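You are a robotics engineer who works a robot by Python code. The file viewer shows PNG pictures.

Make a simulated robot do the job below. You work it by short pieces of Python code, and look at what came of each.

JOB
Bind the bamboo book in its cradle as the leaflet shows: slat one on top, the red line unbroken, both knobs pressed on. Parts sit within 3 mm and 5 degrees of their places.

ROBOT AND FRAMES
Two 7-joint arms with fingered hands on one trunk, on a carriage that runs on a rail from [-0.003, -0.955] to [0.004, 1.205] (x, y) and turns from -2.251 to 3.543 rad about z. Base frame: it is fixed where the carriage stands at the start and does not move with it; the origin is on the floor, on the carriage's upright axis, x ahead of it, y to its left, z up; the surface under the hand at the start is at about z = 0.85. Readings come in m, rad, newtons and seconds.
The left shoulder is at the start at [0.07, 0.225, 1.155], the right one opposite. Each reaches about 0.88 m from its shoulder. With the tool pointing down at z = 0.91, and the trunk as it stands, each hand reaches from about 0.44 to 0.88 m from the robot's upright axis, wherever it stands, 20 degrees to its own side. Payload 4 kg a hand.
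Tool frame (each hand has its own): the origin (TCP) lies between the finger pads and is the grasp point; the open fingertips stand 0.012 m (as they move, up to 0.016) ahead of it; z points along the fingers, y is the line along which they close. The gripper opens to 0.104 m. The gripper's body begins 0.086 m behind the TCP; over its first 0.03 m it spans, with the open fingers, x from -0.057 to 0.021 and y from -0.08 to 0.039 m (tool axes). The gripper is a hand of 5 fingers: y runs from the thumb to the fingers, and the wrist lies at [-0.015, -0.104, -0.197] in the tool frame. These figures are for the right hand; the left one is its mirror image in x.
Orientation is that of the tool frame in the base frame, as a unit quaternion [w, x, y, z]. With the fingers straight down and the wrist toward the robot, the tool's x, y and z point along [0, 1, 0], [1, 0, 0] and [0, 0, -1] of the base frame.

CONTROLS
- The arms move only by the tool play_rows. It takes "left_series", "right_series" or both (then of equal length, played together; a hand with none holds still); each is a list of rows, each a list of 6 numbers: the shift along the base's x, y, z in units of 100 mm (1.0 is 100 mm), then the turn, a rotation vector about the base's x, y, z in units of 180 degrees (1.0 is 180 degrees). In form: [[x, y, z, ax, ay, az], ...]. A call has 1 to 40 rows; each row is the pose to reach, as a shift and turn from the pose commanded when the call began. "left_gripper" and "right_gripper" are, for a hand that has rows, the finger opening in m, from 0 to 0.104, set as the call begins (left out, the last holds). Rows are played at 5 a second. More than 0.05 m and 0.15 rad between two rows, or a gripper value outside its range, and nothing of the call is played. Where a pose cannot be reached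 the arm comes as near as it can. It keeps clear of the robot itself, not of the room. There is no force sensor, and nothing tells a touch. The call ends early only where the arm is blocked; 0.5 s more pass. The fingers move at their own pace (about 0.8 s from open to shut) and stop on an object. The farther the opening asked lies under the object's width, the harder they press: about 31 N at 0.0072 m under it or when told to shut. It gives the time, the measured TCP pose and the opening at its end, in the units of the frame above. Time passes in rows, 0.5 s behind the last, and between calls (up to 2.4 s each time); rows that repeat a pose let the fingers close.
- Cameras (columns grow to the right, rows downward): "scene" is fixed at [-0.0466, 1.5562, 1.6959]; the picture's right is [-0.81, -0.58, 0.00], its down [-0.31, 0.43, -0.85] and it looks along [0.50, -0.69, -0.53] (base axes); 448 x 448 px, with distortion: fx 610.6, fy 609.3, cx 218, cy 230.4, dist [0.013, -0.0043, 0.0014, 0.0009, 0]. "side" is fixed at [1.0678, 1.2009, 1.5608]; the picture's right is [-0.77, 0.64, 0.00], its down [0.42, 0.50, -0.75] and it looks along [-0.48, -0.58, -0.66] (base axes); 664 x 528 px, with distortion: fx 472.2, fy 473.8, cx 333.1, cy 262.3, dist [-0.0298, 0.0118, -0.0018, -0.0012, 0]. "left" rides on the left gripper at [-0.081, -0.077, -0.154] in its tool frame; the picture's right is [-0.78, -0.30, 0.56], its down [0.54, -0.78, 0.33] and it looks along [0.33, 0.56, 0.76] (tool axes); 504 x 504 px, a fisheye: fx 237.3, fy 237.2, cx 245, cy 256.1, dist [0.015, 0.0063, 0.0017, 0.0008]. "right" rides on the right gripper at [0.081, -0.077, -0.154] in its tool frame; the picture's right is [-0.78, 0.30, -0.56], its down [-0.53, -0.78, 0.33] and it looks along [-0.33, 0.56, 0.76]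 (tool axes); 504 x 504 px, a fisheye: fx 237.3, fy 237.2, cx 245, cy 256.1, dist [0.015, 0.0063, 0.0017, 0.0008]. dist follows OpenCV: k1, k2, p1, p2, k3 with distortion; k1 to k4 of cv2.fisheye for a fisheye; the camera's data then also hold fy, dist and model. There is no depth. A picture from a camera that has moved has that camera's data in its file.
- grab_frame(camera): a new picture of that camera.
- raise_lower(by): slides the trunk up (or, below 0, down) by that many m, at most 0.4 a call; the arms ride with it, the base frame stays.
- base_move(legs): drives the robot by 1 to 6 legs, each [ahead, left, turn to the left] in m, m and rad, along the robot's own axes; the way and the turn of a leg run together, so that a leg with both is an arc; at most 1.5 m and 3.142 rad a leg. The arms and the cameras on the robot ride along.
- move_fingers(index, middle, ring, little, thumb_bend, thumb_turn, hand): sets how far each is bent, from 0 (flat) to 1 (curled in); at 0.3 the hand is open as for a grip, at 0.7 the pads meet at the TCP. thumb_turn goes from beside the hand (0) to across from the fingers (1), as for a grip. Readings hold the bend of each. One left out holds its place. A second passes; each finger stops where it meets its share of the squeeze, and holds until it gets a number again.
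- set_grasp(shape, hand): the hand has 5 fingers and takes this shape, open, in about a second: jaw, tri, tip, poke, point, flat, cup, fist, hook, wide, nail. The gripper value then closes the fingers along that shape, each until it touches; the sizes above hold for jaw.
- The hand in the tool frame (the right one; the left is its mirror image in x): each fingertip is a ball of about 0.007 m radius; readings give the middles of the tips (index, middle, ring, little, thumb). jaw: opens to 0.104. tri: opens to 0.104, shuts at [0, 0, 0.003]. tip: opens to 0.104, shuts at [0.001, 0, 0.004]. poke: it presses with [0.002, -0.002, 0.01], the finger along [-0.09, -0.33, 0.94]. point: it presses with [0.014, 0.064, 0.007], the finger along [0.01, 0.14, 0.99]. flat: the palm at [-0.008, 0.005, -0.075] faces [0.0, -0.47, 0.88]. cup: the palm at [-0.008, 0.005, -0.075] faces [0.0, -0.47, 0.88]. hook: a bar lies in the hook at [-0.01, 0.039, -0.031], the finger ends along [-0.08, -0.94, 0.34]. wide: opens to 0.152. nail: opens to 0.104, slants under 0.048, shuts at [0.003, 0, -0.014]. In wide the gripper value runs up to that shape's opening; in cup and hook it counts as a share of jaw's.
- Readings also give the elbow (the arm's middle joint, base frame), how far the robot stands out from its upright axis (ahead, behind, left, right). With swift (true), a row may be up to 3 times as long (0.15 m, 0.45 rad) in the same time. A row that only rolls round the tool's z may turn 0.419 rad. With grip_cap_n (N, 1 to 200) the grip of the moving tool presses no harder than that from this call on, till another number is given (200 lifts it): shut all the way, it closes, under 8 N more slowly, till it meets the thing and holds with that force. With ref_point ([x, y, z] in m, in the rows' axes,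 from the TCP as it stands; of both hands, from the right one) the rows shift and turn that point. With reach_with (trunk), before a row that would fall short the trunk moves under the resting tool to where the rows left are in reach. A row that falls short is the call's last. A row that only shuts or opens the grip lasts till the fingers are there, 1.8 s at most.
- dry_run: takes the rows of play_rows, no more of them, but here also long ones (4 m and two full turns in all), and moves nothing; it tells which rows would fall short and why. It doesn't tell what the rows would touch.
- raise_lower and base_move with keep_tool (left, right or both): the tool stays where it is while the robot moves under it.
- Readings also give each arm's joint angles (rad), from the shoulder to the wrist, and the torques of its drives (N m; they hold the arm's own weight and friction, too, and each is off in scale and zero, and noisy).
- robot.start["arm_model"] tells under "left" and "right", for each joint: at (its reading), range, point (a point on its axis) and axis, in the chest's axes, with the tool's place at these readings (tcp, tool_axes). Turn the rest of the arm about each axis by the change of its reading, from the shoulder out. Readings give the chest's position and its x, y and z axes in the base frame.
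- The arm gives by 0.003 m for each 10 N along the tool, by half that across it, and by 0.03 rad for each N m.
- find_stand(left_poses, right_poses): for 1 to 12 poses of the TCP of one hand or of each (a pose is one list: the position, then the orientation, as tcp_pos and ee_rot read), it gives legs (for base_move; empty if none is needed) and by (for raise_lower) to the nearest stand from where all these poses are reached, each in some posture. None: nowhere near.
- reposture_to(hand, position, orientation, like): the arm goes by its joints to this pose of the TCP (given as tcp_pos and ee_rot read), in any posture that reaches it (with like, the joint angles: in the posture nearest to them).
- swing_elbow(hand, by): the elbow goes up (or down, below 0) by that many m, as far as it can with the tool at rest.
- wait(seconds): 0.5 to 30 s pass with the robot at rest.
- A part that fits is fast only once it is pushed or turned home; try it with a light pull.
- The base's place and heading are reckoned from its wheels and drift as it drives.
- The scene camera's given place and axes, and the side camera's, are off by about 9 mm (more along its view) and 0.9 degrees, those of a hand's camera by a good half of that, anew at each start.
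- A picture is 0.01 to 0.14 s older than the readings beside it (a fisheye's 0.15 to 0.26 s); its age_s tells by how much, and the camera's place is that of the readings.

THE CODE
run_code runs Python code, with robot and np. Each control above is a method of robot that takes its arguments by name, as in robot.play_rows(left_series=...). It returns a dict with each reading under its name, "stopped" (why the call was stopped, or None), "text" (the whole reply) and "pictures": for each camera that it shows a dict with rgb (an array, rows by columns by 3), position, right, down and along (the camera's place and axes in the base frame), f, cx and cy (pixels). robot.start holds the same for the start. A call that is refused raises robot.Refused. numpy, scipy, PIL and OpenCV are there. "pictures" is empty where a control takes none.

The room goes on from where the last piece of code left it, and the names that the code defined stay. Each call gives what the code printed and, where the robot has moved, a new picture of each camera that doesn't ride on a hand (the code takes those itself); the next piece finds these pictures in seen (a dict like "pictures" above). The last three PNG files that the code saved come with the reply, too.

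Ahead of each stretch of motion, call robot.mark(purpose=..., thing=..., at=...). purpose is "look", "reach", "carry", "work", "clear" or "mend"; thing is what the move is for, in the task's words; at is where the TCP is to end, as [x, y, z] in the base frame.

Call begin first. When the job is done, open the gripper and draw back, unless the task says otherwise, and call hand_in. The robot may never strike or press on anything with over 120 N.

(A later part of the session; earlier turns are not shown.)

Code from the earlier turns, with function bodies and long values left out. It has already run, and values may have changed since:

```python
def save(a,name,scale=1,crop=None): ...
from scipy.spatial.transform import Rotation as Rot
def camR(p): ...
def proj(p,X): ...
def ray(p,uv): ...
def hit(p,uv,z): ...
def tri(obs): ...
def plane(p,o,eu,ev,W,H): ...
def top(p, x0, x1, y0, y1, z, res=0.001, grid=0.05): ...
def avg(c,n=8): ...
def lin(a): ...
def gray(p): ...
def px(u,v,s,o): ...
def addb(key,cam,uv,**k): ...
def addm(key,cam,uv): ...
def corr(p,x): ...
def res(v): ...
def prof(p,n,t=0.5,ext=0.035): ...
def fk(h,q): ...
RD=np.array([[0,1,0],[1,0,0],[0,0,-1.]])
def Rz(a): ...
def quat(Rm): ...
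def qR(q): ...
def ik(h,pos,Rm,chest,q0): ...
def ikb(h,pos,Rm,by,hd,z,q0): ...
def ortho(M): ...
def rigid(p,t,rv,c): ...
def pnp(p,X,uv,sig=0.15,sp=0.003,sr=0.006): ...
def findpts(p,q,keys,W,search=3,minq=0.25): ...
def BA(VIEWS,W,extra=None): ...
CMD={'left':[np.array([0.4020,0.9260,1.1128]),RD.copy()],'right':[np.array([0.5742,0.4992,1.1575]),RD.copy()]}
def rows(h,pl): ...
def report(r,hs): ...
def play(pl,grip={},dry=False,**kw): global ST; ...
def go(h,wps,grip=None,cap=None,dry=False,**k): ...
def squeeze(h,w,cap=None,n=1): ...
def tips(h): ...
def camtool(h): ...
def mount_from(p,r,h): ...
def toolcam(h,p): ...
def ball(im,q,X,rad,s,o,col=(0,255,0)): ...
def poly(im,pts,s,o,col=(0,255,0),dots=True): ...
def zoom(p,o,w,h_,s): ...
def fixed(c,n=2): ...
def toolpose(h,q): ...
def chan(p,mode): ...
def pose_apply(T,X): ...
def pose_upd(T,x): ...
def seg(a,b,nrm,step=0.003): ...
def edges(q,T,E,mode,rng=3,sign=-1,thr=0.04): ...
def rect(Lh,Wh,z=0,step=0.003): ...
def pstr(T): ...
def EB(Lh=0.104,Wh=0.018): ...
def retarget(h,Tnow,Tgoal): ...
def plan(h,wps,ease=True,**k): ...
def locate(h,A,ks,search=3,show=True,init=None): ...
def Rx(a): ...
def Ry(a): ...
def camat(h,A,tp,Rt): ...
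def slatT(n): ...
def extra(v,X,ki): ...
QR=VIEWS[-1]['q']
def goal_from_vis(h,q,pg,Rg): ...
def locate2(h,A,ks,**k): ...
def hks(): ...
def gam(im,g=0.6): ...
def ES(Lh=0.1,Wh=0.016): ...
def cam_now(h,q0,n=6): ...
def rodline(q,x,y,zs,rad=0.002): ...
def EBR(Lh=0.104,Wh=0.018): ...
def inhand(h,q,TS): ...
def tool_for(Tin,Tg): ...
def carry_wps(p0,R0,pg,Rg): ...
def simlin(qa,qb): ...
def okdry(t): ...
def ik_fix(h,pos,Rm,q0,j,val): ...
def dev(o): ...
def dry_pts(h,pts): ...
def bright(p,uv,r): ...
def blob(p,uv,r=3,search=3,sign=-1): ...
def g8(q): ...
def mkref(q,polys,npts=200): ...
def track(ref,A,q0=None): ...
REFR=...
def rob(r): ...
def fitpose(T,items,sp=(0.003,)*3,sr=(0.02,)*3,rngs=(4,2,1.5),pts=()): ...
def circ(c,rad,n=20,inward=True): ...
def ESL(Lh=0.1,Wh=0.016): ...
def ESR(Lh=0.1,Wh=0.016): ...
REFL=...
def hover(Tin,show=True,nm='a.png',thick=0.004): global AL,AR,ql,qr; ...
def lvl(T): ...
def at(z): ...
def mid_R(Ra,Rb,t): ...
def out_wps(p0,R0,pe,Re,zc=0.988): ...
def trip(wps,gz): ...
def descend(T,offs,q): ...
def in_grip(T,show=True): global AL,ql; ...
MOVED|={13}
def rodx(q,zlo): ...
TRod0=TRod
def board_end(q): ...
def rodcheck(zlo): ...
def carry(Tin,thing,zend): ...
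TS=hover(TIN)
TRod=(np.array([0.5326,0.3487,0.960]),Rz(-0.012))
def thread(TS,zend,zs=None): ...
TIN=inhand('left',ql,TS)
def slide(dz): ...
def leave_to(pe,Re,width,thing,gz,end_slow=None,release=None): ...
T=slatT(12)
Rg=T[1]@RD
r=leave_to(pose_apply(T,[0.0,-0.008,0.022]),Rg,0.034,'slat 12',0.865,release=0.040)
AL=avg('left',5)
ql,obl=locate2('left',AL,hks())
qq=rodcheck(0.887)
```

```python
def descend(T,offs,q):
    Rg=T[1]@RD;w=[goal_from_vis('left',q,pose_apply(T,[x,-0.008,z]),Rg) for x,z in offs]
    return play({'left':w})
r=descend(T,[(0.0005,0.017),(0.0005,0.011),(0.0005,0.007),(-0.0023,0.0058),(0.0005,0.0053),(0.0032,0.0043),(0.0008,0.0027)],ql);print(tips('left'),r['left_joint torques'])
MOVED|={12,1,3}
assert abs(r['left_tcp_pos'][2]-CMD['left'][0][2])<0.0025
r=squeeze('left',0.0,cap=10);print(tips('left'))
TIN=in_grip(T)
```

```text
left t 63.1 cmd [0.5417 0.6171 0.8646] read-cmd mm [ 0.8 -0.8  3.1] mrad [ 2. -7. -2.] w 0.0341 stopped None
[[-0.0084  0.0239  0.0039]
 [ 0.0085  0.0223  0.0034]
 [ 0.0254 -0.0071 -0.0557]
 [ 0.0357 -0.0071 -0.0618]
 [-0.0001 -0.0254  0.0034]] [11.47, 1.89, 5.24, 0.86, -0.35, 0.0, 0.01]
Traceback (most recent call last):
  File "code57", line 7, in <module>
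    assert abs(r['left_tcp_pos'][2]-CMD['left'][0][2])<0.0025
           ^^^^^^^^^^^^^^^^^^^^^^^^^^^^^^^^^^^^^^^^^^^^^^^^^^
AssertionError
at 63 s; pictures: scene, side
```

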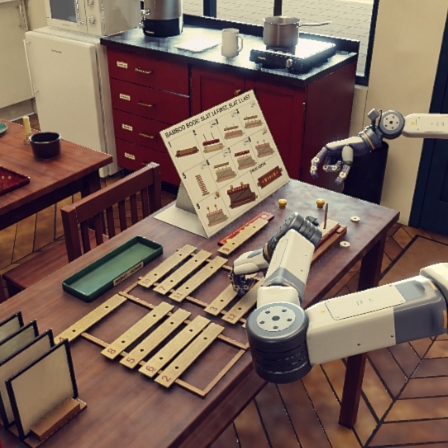

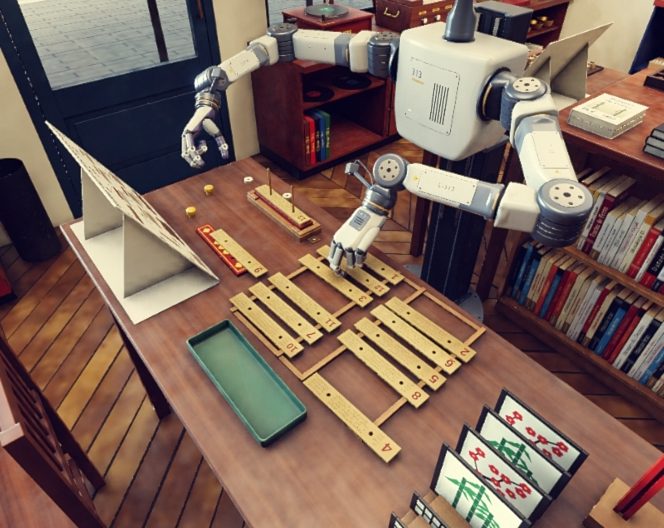

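```python
def look_tips(T,others=()):
    global ql,AL
    AL=avg('left',4);ql,ob=locate2('left',AL,hks());a,b=toolpose('left',ql)
    print('tips in slat frame mm',(((a+tips('left')[[0,1,4]]@b.T)-T[0])@T[1]*1000).round(1).tolist())
    o=(170,170);im=zoom(ql,o,240,230,5)
    for TT in [T]+[slatT(n) for n in others]: poly(im,proj(ql,pose_apply(TT,rect(0.1,0.016))),5,o,(0,255,255))
    save(im,'a.png')
look_tips(T,(1,3))
```

```text
loc left 8 err 0.13 vis-cmd mm [-0.8 -1.1  3.8] mrad [-0.3 -5.6 -0.9]
tips in slat frame mm [[24.4, -16.9, 2.3], [22.8, 0.0, 2.8], [-24.9, -8.5, 2.4]]
at 63 s; pictures: a.png
```

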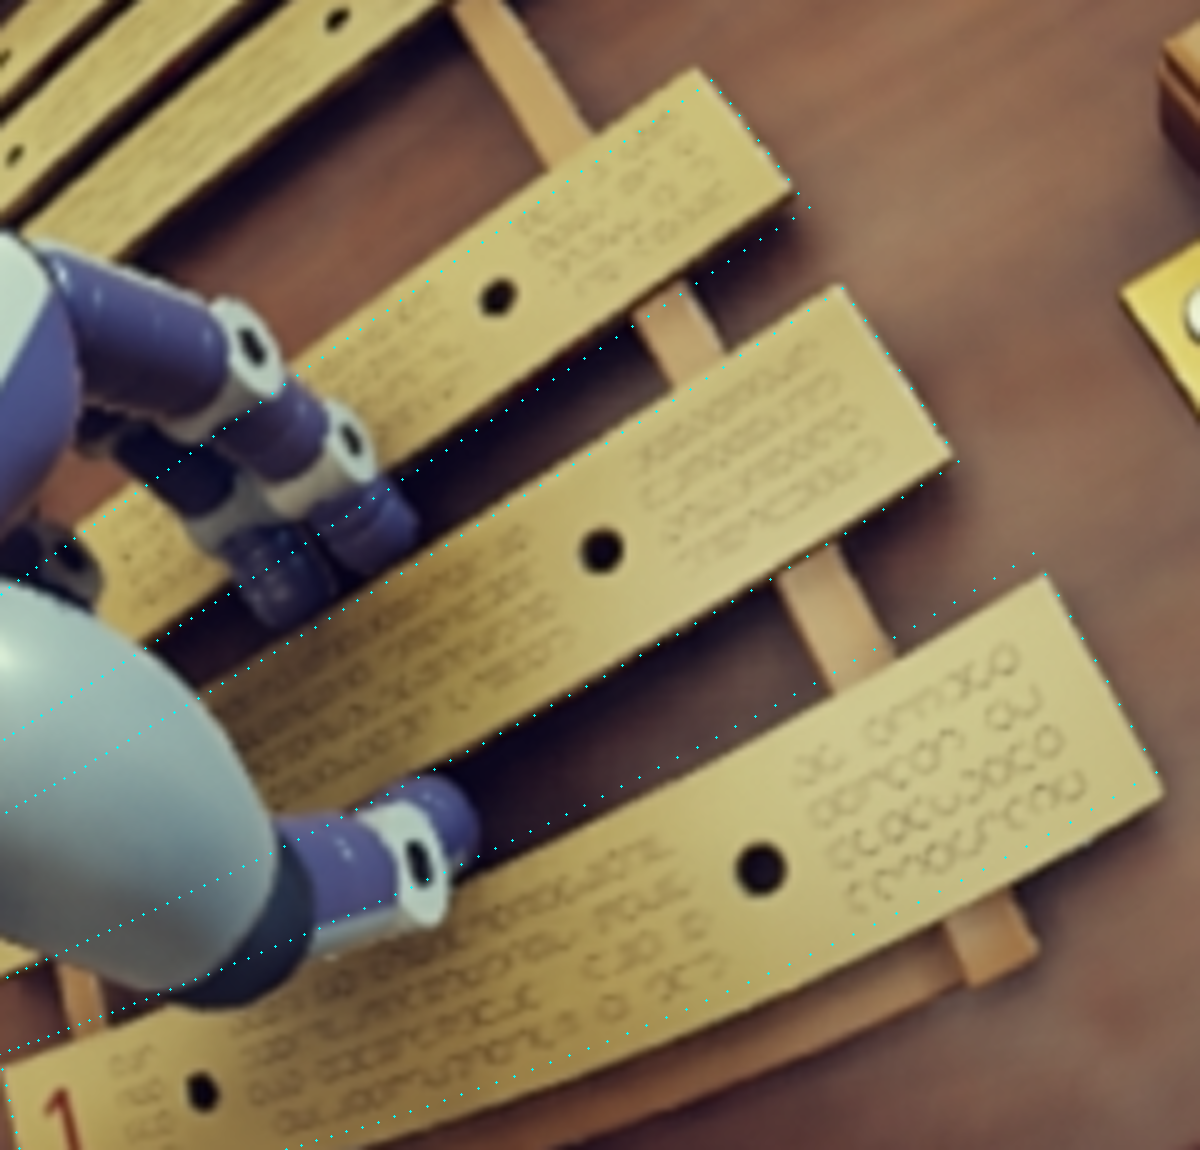

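```python
p0,R0=CMD['left']
r=play({'left':[(p0+T[1]@[-0.0027,0,0.0003],R0)]});print(tips('left')[[0,1,4]].tolist(),r['left_joint torques'])
r=squeeze('left',0.0,cap=10);print(tips('left')[[0,1,4]].tolist())
TIN=in_grip(T)
```

```text
left t 63.6 cmd [0.5391 0.617  0.8649] read-cmd mm [ 0.9 -0.7  2.9] mrad [ 1. -8. -1.] w 0.0345 stopped None
[[-0.0084, 0.0239, 0.0039], [0.0088, 0.0252, 0.0043], [-0.0001, -0.0254, 0.0034]] [11.31, 1.38, 5.07, 1.09, -0.39, 0.07, 0.06]
left t 65.0 cmd [0.5391 0.617  0.8649] read-cmd mm [0.9 0.  0.3] mrad [2. 2. 0.] w 0.0264 stopped None
[[-0.0088, 0.0198, 0.004], [0.0086, 0.02, 0.0046], [-0.0004, -0.0219, 0.0033]]
loc left 8 err 0.15 vis-cmd mm [-0.6 -1.3  1.3] mrad [ 0.4 -0.2  1.8]
in hand [8.5 0.  3.3] [-3.3 -4.1 11.8] [(62, 0.08)]
at 65 s; pictures: scene, side, a.png
```

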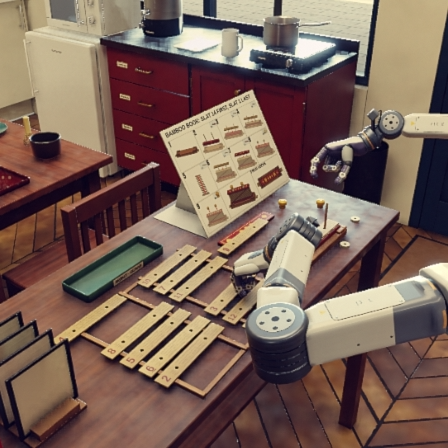

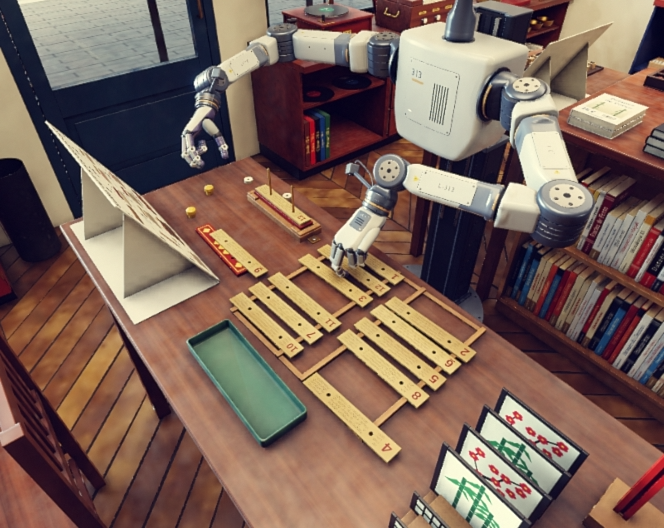

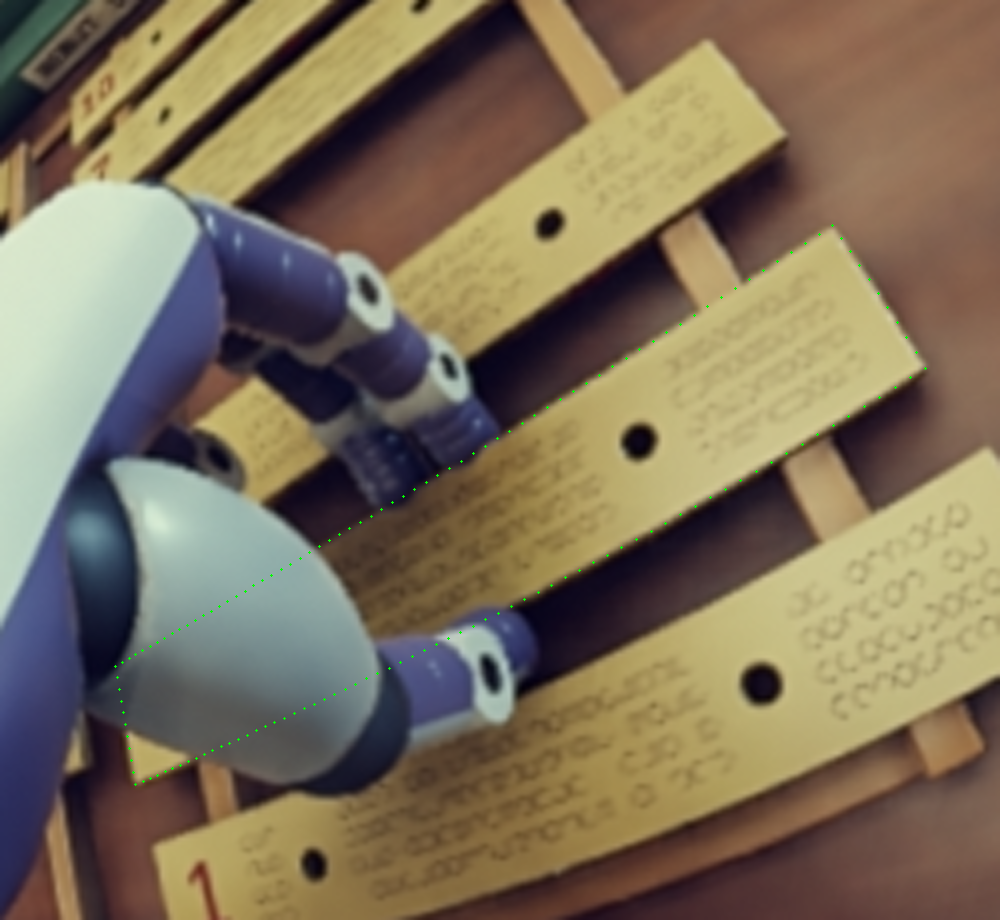

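```python
carry(TIN,'slat 12 onto the rods',0.897)
TS=hover(TIN);print(board_end(ql))
```

```text
left t 67.8 cmd [0.5326 0.3402 0.9737] read-cmd mm [ 1.5 -3.1 -0.4] mrad [-3. -1. -1.] w 0.0247 stopped None
[[-0.0088, 0.0198, 0.004], [0.0091, 0.0204, 0.0042], [-0.0009, -0.0219, 0.0039]] [1.573, 0.049, -1.428, 1.63, 0.93, -1.693, 1.492]
track (195, 200, 0.04) (178, 200, 0.064) vis-cmd [ 0.  -1.4  0.6] [3.8 7.2 0.3]
slat [0.5329 0.3469 0.9703] rpy(mrad) [11.2 11.7  3.9] [(62, 0.08), (20, 0.49), (14, 0.07)] hole res [[0.07, 0.47], [-0.04, 0.03]]
hole-rod mm R,L [[1.0, -1.7, 7.7], [-0.6, -1.7, 8.9]]
[(-0.83, 12), (0.38, 22)]
at 68 s; pictures: scene, side, a.png
```

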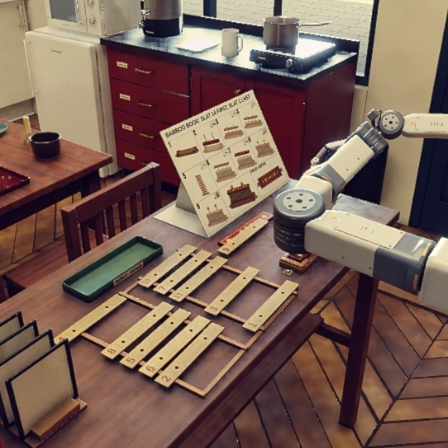

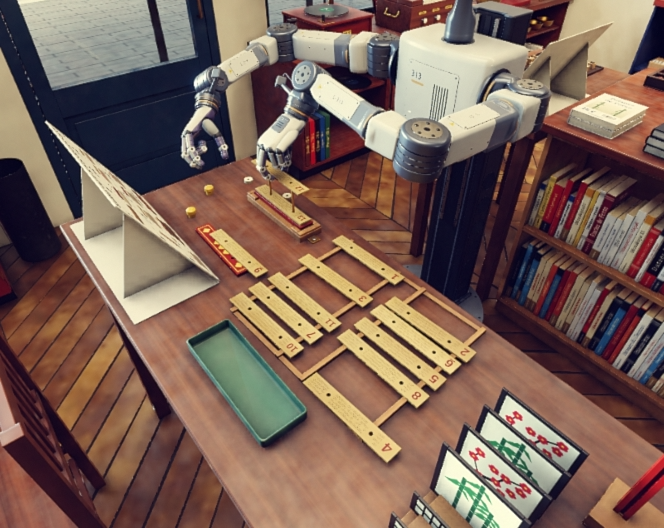

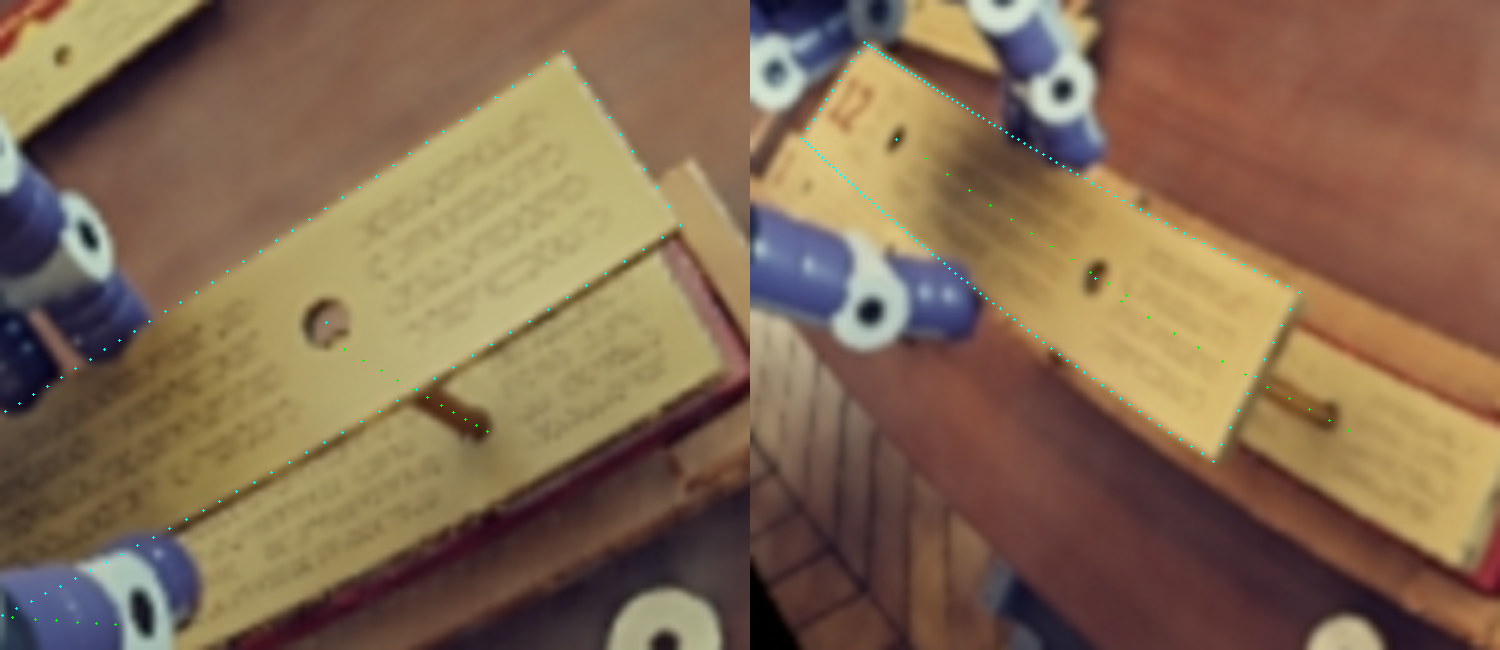

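```python
MEANOFF=np.array([0.00005,-0.0007,0.0])
def settled(TS):
    a,b=toolpose('left',ql);e=a-CMD['left'][0];er=Rot.from_matrix(b@CMD['left'][1].T).as_rotvec()
    a2=CMD['left'][0]+0.4*e+0.6*MEANOFF;b2=Rot.from_rotvec(0.4*er+0.6*np.array([0.001,0.002,0.0005])).as_matrix()@CMD['left'][1]
    Ti=inhand('left',ql,TS);return a2+b2@Ti[0],b2@Ti[1]
TIN=inhand('left',ql,TS)
r=thread(settled(TS),0.952);print(tips('left')[[0,1,4]].tolist(),r['left_joint torques'])
TS2=hover(TIN)
```

```text
left t 69.4 cmd [0.5322 0.3416 0.9559] read-cmd mm [ 0.5 -0.2  0.1] mrad [-0. -6.  4.] w 0.0247 stopped None
[[-0.0088, 0.0198, 0.004], [0.0091, 0.0204, 0.0042], [-0.0009, -0.0219, 0.0039]] [16.9, 0.0, 7.08, 0.6, -0.71, 0.12, 0.07]
track (187, 200, 0.055) (179, 200, 0.057) vis-cmd [ 0.3 -0.8  0.2] [ 1.9 -2.9  5.6]
slat [0.5323 0.3491 0.9532] rpy(mrad) [17.8 10.2 -7.1] [(62, 0.08), (19, 0.52), (14, 0.05)] hole res [[1.7, -0.3], [-0.03, 0.1]]
hole-rod mm R,L [[-0.1, 0.5, -9.7], [-0.6, 0.5, -7.9]]
at 69 s; pictures: scene, side, a.png
```

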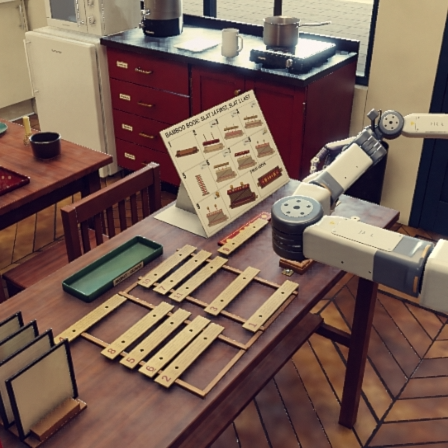

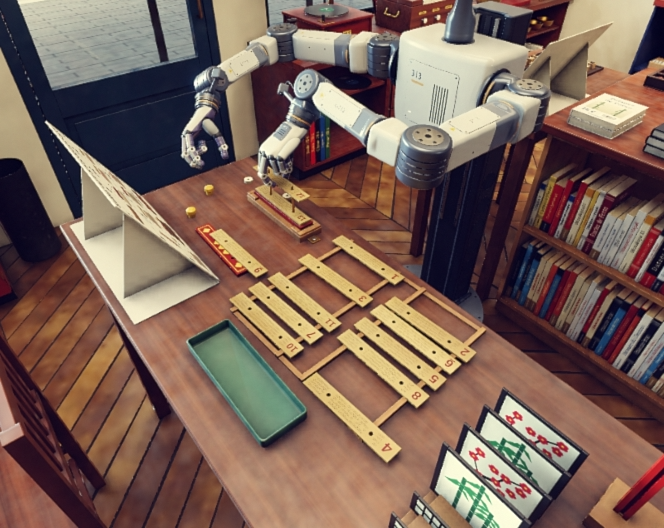

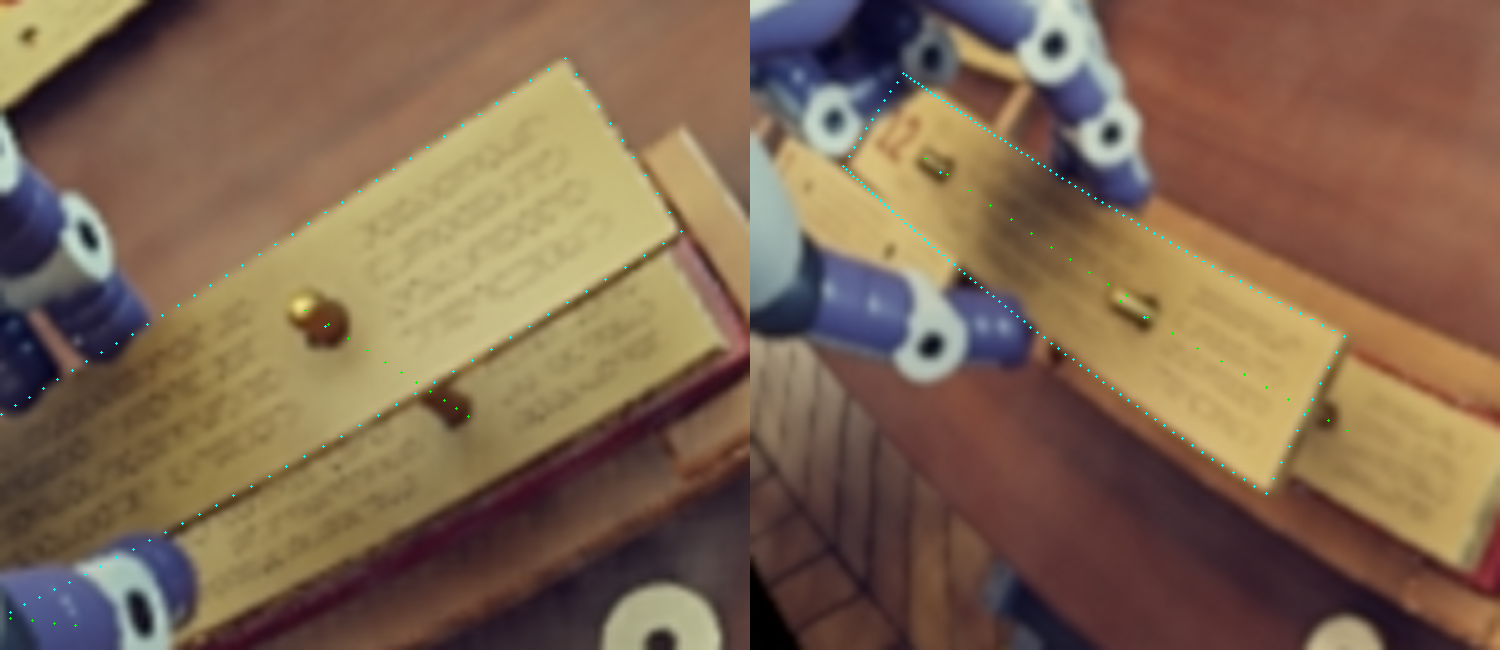

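```python
slide(0.8942-0.952)
T=slatT(11);Rg=T[1]@RD
r=leave_to(pose_apply(T,[-0.002,-0.008,0.022]),Rg,0.037,'slat 11',0.865);print(tips('left')[[0,1,4]].tolist(),r['left_joint angles'])
AL=avg('left',5);ql,obl=locate2('left',AL,hks());save(zoom(AL,(130,150),290,290,3),'a.png')
def stack(zexp,nm='b.png'):
    q=rodcheck(zexp)
    E=seg([-.016,-0.097,0],[-.016,0.097,0],[-1,0,0],0.004)+seg([.016,-0.097,0],[.016,0.097,0],[1,0,0],0.004)+seg([-.013,-.1,0],[.013,-.1,0],[0,-1,0],0.002)+seg([-.013,.1,0],[.013,.1,0],[0,1,0],0.002)
    Ts,info,M=fitpose(at(zexp),[(q,E,'slat',-1)],sp=(0.001,0.0005,0.004),sr=(0.01,0.003,0.01),rngs=(2.5,1.5))
    print('stack top',pstr(Ts),info,'expected',zexp)
    o=(0,270);im=zoom(q,o,200,150,5);poly(im,proj(q,pose_apply(Ts,rect(0.1,0.016))),5,o,(0,255,255));save(im,nm);return Ts
Ts=stack(0.8905)
```

```text
left t 70.6 cmd [0.5322 0.3416 0.8981] read-cmd mm [-0.3  0.6 -0.6] mrad [-0. -6.  5.] w 0.0246 stopped None
[[-0.0088, 0.0198, 0.004], [0.0091, 0.0204, 0.0042], [-0.0001, -0.0221, 0.0023]] [15.95, -0.47, 6.63, 1.2, -0.86, 0.19, 0.04]
left t 72.0 cmd [0.5322 0.3416 0.8981] read-cmd mm [-0.2  0.8 -0.9] mrad [-0. -6.  2.] w 0.0376 stopped None
left t 75.1 cmd [0.6794 0.6253 0.8844] read-cmd mm [0.2 1.4 0. ] mrad [ 2.  3. -1.] w 0.0376 stopped None
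[[-0.0081, 0.0261, 0.0041], [0.0086, 0.0247, 0.0042], [0.0001, -0.0275, 0.0022]] [1.377, 0.649, -1.403, 1.52, 0.89, -1.225, 0.984]
loc left 8 err 0.21 vis-cmd mm [-0.6  0.2  1.1] mrad [ 0.   2.2 -0.1]
rods dx mm [(0.4, 22), (0.73, 22)] board end (-0.54, 12) (185, 200, 0.061)
stack top [0.5327 0.3485 0.8937] rpy(mrad) [ -1.2   0.1 -13.9] [(125, 0.07)] expected 0.8905
at 75 s; pictures: scene, side, a.png, b.png
```

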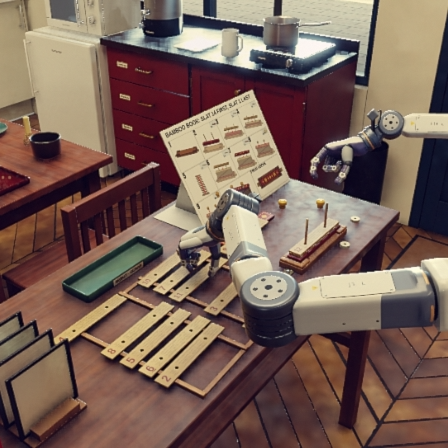

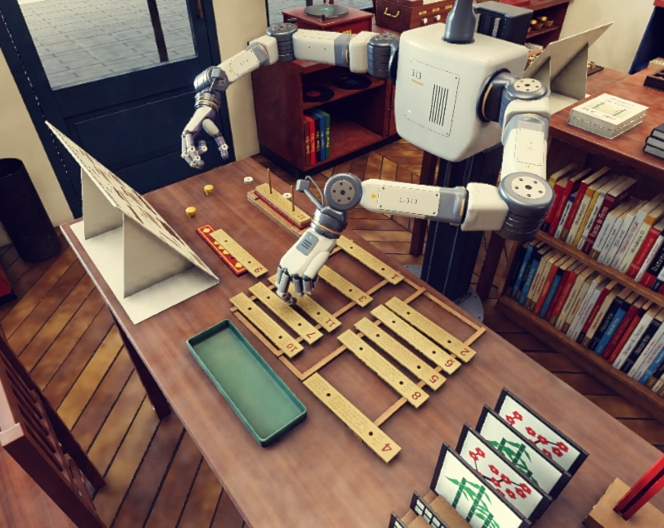

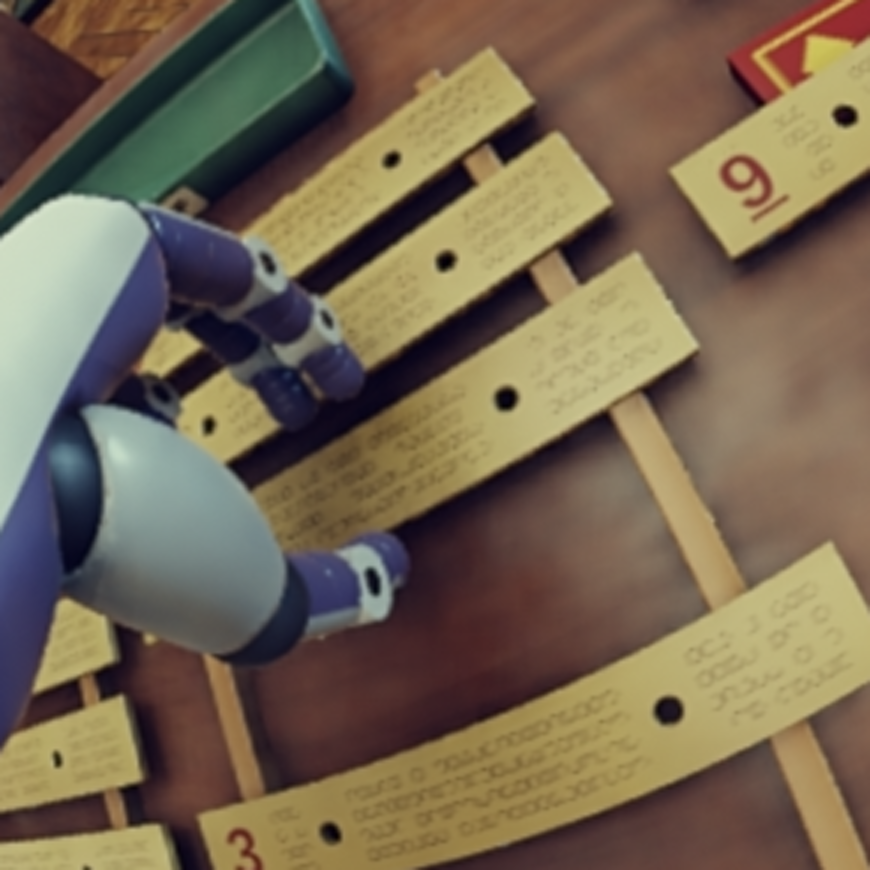

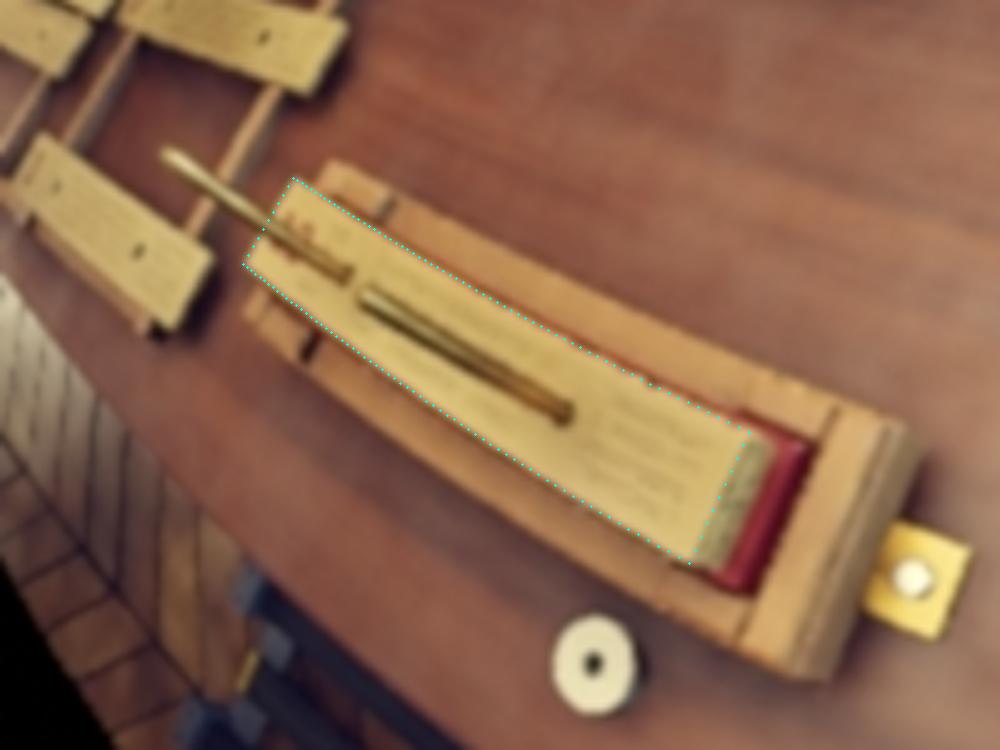

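```python
STK={12:Ts[0][2]}
r=descend(T,[(-0.0025,0.017),(-0.0025,0.011),(-0.0027,0.0075),(-0.0057,0.0065),(-0.0082,0.0048),(-0.0092,0.0027)],ql);print(tips('left')[[0,1,4]].tolist(),r['left_joint torques'])
MOVED|={11}
assert abs(r['left_tcp_pos'][2]-CMD['left'][0][2])<0.0045
r=squeeze('left',0.0,cap=10);print(tips('left')[[0,1,4]].tolist())
TIN=in_grip(T)
```

```text
left t 76.6 cmd [0.6728 0.6247 0.864 ] read-cmd mm [0.6 0.1 1.3] mrad [ 1.  1. -4.] w 0.0369 stopped None
[[-0.0088, 0.026, 0.0048], [0.0086, 0.0247, 0.0042], [0.0001, -0.0275, 0.0022]] [15.82, 1.24, 5.95, 1.43, -0.48, 0.4, 0.01]
left t 77.6 cmd [0.6728 0.6247 0.864 ] read-cmd mm [-1.1  0.9 -0. ] mrad [ 2.  5. -2.] w 0.0294 stopped None
[[-0.0073, 0.0226, 0.0039], [0.0092, 0.0215, 0.0037], [-0.0003, -0.0204, 0.0029]]
loc left 4 err 0.11 vis-cmd mm [-0.1  0.2  0.8] mrad [0.4 1.2 0.3]
in hand [ 8.3 -0.2  1.8] [-3.7 -7.6 -3.3] [(60, 0.07)]
at 78 s; pictures: scene, side, a.png
```

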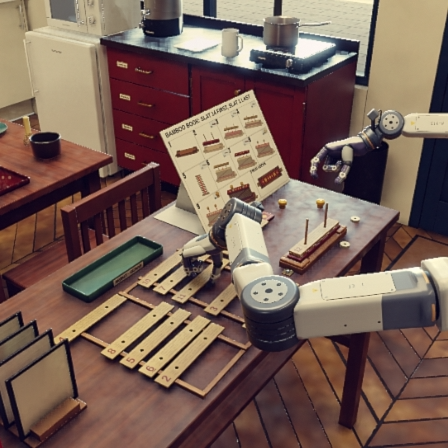

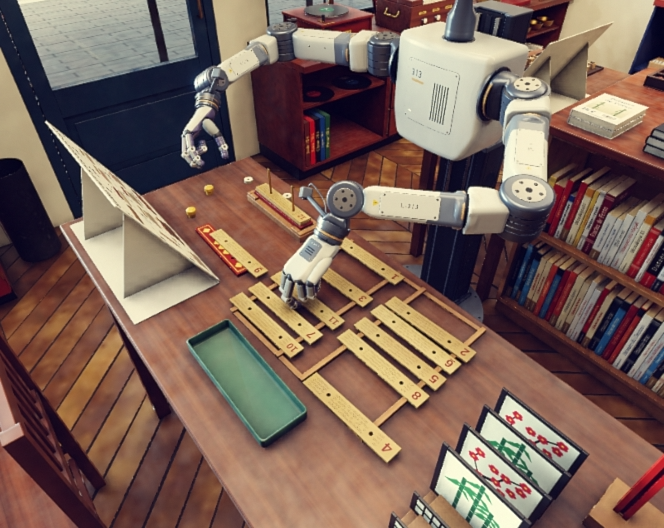

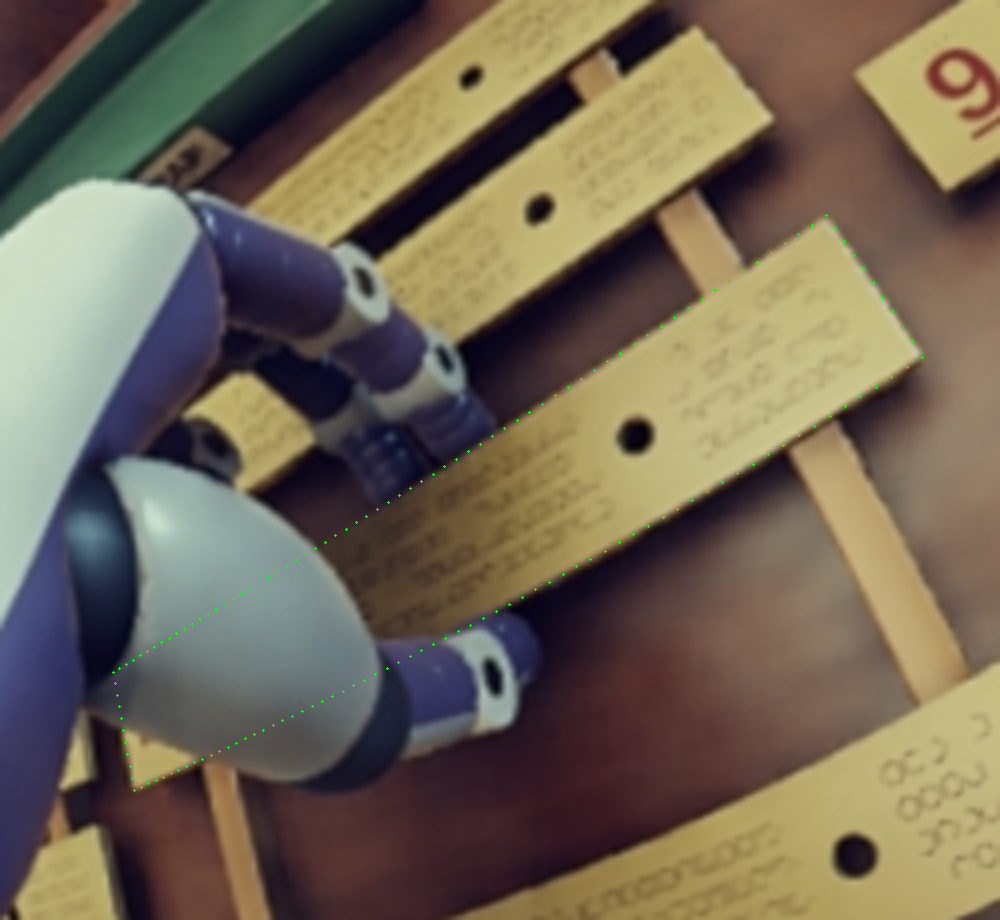

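```python
def carry(Tin,thing,zend):
    Ti=(Tin[0],(lambda v:Rot.from_rotvec([0,v[1],v[2]]).as_matrix())(Rot.from_matrix(Tin[1]@RD).as_rotvec())@RD.T)
    pg,Rg=tool_for(Ti,(TRod[0]+[0,0,0.0105],TRod[1]));pg=pg-MEANOFF
    wps=carry_wps(*CMD['left'],pg,Rg);pl=plan('left',wps,rnd=[0.02,0.06,0.015],slow=[(0,0.008,0.008),(-0.06,None,0.025),(-0.025,None,0.011)])
    t=play({'left':list(pl)},dry=True);assert okdry(t),t
    robot.mark(purpose="carry",thing=thing,at=[pg[0],pg[1],zend])
    r=play({'left':pl});print(tips('left')[[0,1,4]].tolist(),r['left_joint angles'])
carry(TIN,'slat 11 onto the rods',0.903)
TS=hover(TIN);print(board_end(ql))
```

```text
left t 80.8 cmd [0.5326 0.341  0.9723] read-cmd mm [-0.1 -0.8 -0.5] mrad [-3. -4.  1.] w 0.0282 stopped None
[[-0.0076, 0.0206, 0.0043], [0.0088, 0.0208, 0.0036], [-0.0003, -0.0204, 0.0029]] [1.569, 0.056, -1.428, 1.641, 0.925, -1.689, 1.482]
track (196, 200, 0.044) (173, 200, 0.063) vis-cmd [ 0.4 -0.9  3.8] [-0.3 -1.2  4.3]
slat [0.5346 0.3483 0.974 ] rpy(mrad) [13.4 14.3 -0.8] [(62, 0.1), (20, 0.34), (14, 0.05)] hole res [[0.02, 0.81], [-0.02, 0.04]]
hole-rod mm R,L [[2.5, -0.4, 11.3], [1.4, -0.4, 12.7]]
[(-0.59, 11), (0.28, 24)]
at 81 s; pictures: scene, side, a.png
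```

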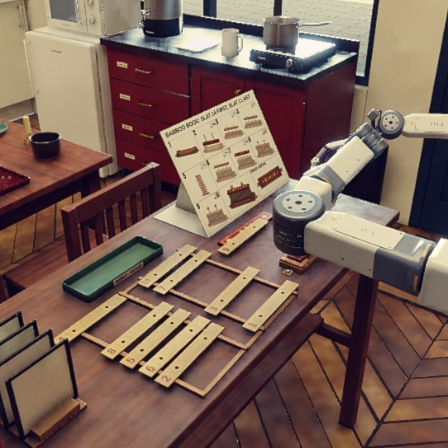

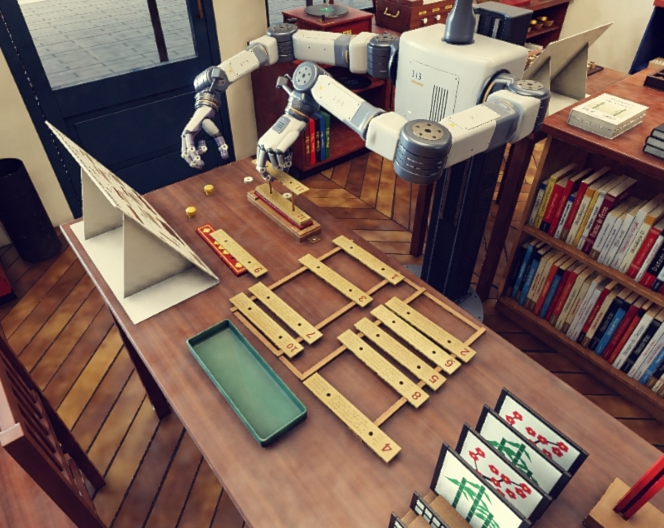

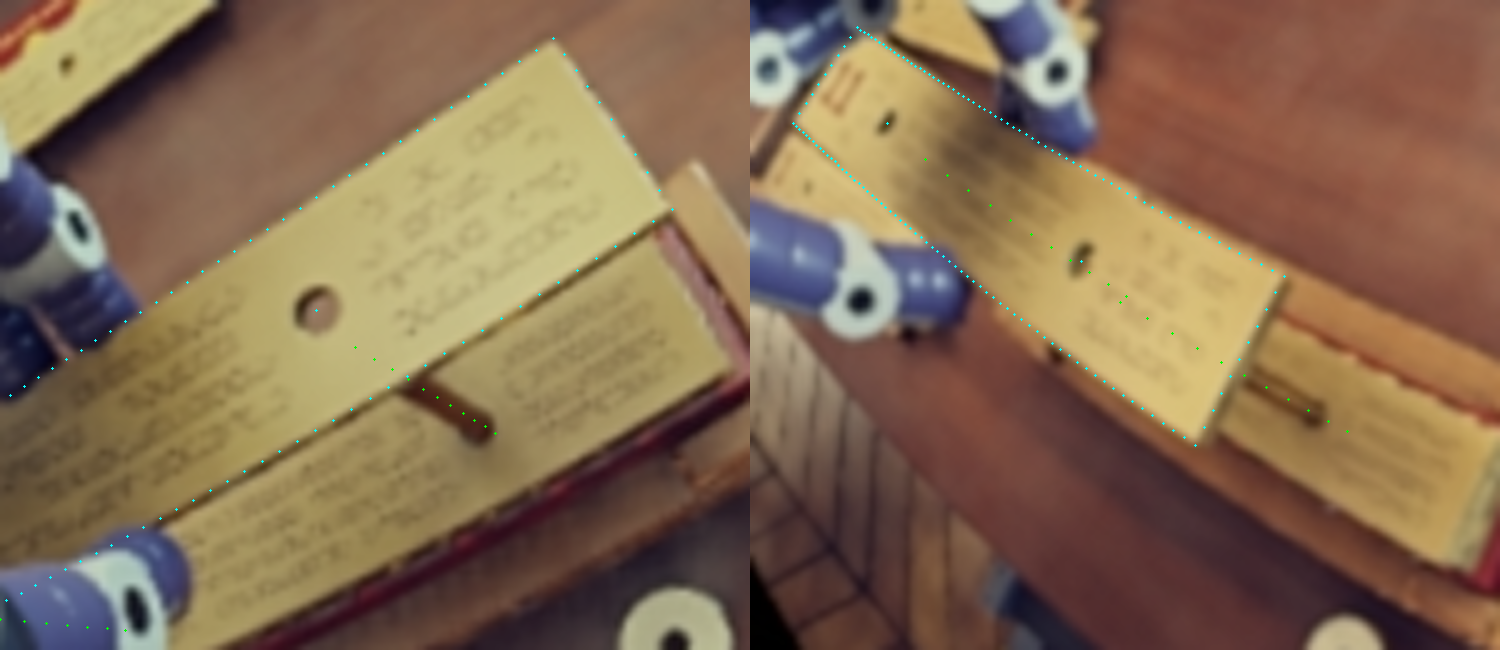

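```python
def settled(TS):
    a,b=toolpose('left',ql);e=a-CMD['left'][0];e[2]=0;er=Rot.from_matrix(b@CMD['left'][1].T).as_rotvec()
    a2=CMD['left'][0]+0.4*e+0.6*MEANOFF;b2=Rot.from_rotvec(0.4*er+0.6*np.array([0.001,-0.001,0.002])).as_matrix()@CMD['left'][1]
    Ti=inhand('left',ql,TS);return a2+b2@Ti[0],b2@Ti[1]
def put(TS,zrel,nm='a.png'):
    Ti=inhand('left',ql,TS)
    r=thread(settled(TS),0.952);ez=r['left_tcp_pos'][2]-CMD['left'][0][2]
    T2=hover(Ti,nm=nm);Tj=inhand('left',ql,T2);dv=Rot.from_matrix(Tj[1]@Ti[1].T).as_rotvec()
    print('change in hand',((Tj[0]-Ti[0])*1000).round(1),(dv*1000).round(0))
    H=pose_apply(T2,[[0,-0.05,0],[0,0.05,0]])[:,2]
    assert ez<0.003 and H.max()<0.9605 and abs(dv[1])<0.035,'not threaded'
    return slide(zrel-0.952)
put(TS,STK[12]+0.0042+0.003)
T=slatT(10);Rg=T[1]@RD
r=leave_to(pose_apply(T,[0.0028,-0.008,0.022]),Rg,0.037,'slat 10',0.865);print(tips('left')[[0,1,4]].tolist(),r['left_joint angles'])
AL=avg('left',5);ql,obl=locate2('left',AL,hks());save(zoom(AL,(130,130),310,310,3),'b.png')
Ts=stack(STK[12]+0.004,'c.png');STK[11]=Ts[0][2]
```

```text
left t 82.4 cmd [0.5307 0.3414 0.9542] read-cmd mm [-0.2  0.2 -0.1] mrad [-3.  4. -0.] w 0.0282 stopped None
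track (184, 200, 0.051) (180, 200, 0.057) vis-cmd [-0.1 -0.6  2.1] [-0.9  3.7  1.4]
slat [0.5318 0.3488 0.9554] rpy(mrad) [  9.9  23.6 -10.7] [(62, 0.15), (19, 0.23), (14, 0.11)] hole res [[0.85, -0.45], [-0.05, 0.13]]
hole-rod mm R,L [[-0.8, 0.1, -7.1], [-0.9, 0.1, -6.1]]
change in hand [-0.1 -0.6 -1.3] [ 5. 11. -3.]
left t 83.6 cmd [0.5307 0.3414 0.9031] read-cmd mm [-0.3  0.8 -0.4] mrad [-3.  4. -0.] w 0.0282 stopped None
[[-0.0076, 0.0206, 0.0043], [0.0088, 0.0208, 0.0036], [-0.0003, -0.0204, 0.0029]] [16.28, -0.44, 7.12, 1.36, -0.79, 0.2, 0.09]
left t 85.0 cmd [0.5307 0.3414 0.9031] read-cmd mm [-0.1  0.8 -0.6] mrad [-3.  4. -0.] w 0.0367 stopped None
left t 88.4 cmd [0.7784 0.6281 0.8844] read-cmd mm [-0.6  0.5  0.2] mrad [ 2. -1. -1.] w 0.0367 stopped None
[[-0.0096, 0.0256, 0.0035], [0.0081, 0.0248, 0.0038], [0.0005, -0.0258, 0.0027]] [1.415, 0.398, -1.374, 0.962, 0.976, -1.079, 0.7]
loc left 8 err 0.58 vis-cmd mm [-0.2  0.1  0.6] mrad [-0.5 -1.1  0.5]
rods dx mm [(0.27, 22), (0.6, 22)] board end (-0.97, 12) (180, 200, 0.056)
stack top [0.5324 0.3483 0.8965] rpy(mrad) [  4.4   0.1 -10.9] [(125, 0.08)] expected 0.8977048770569658
at 88 s; pictures: scene, side, a.png, b.png, c.png
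```

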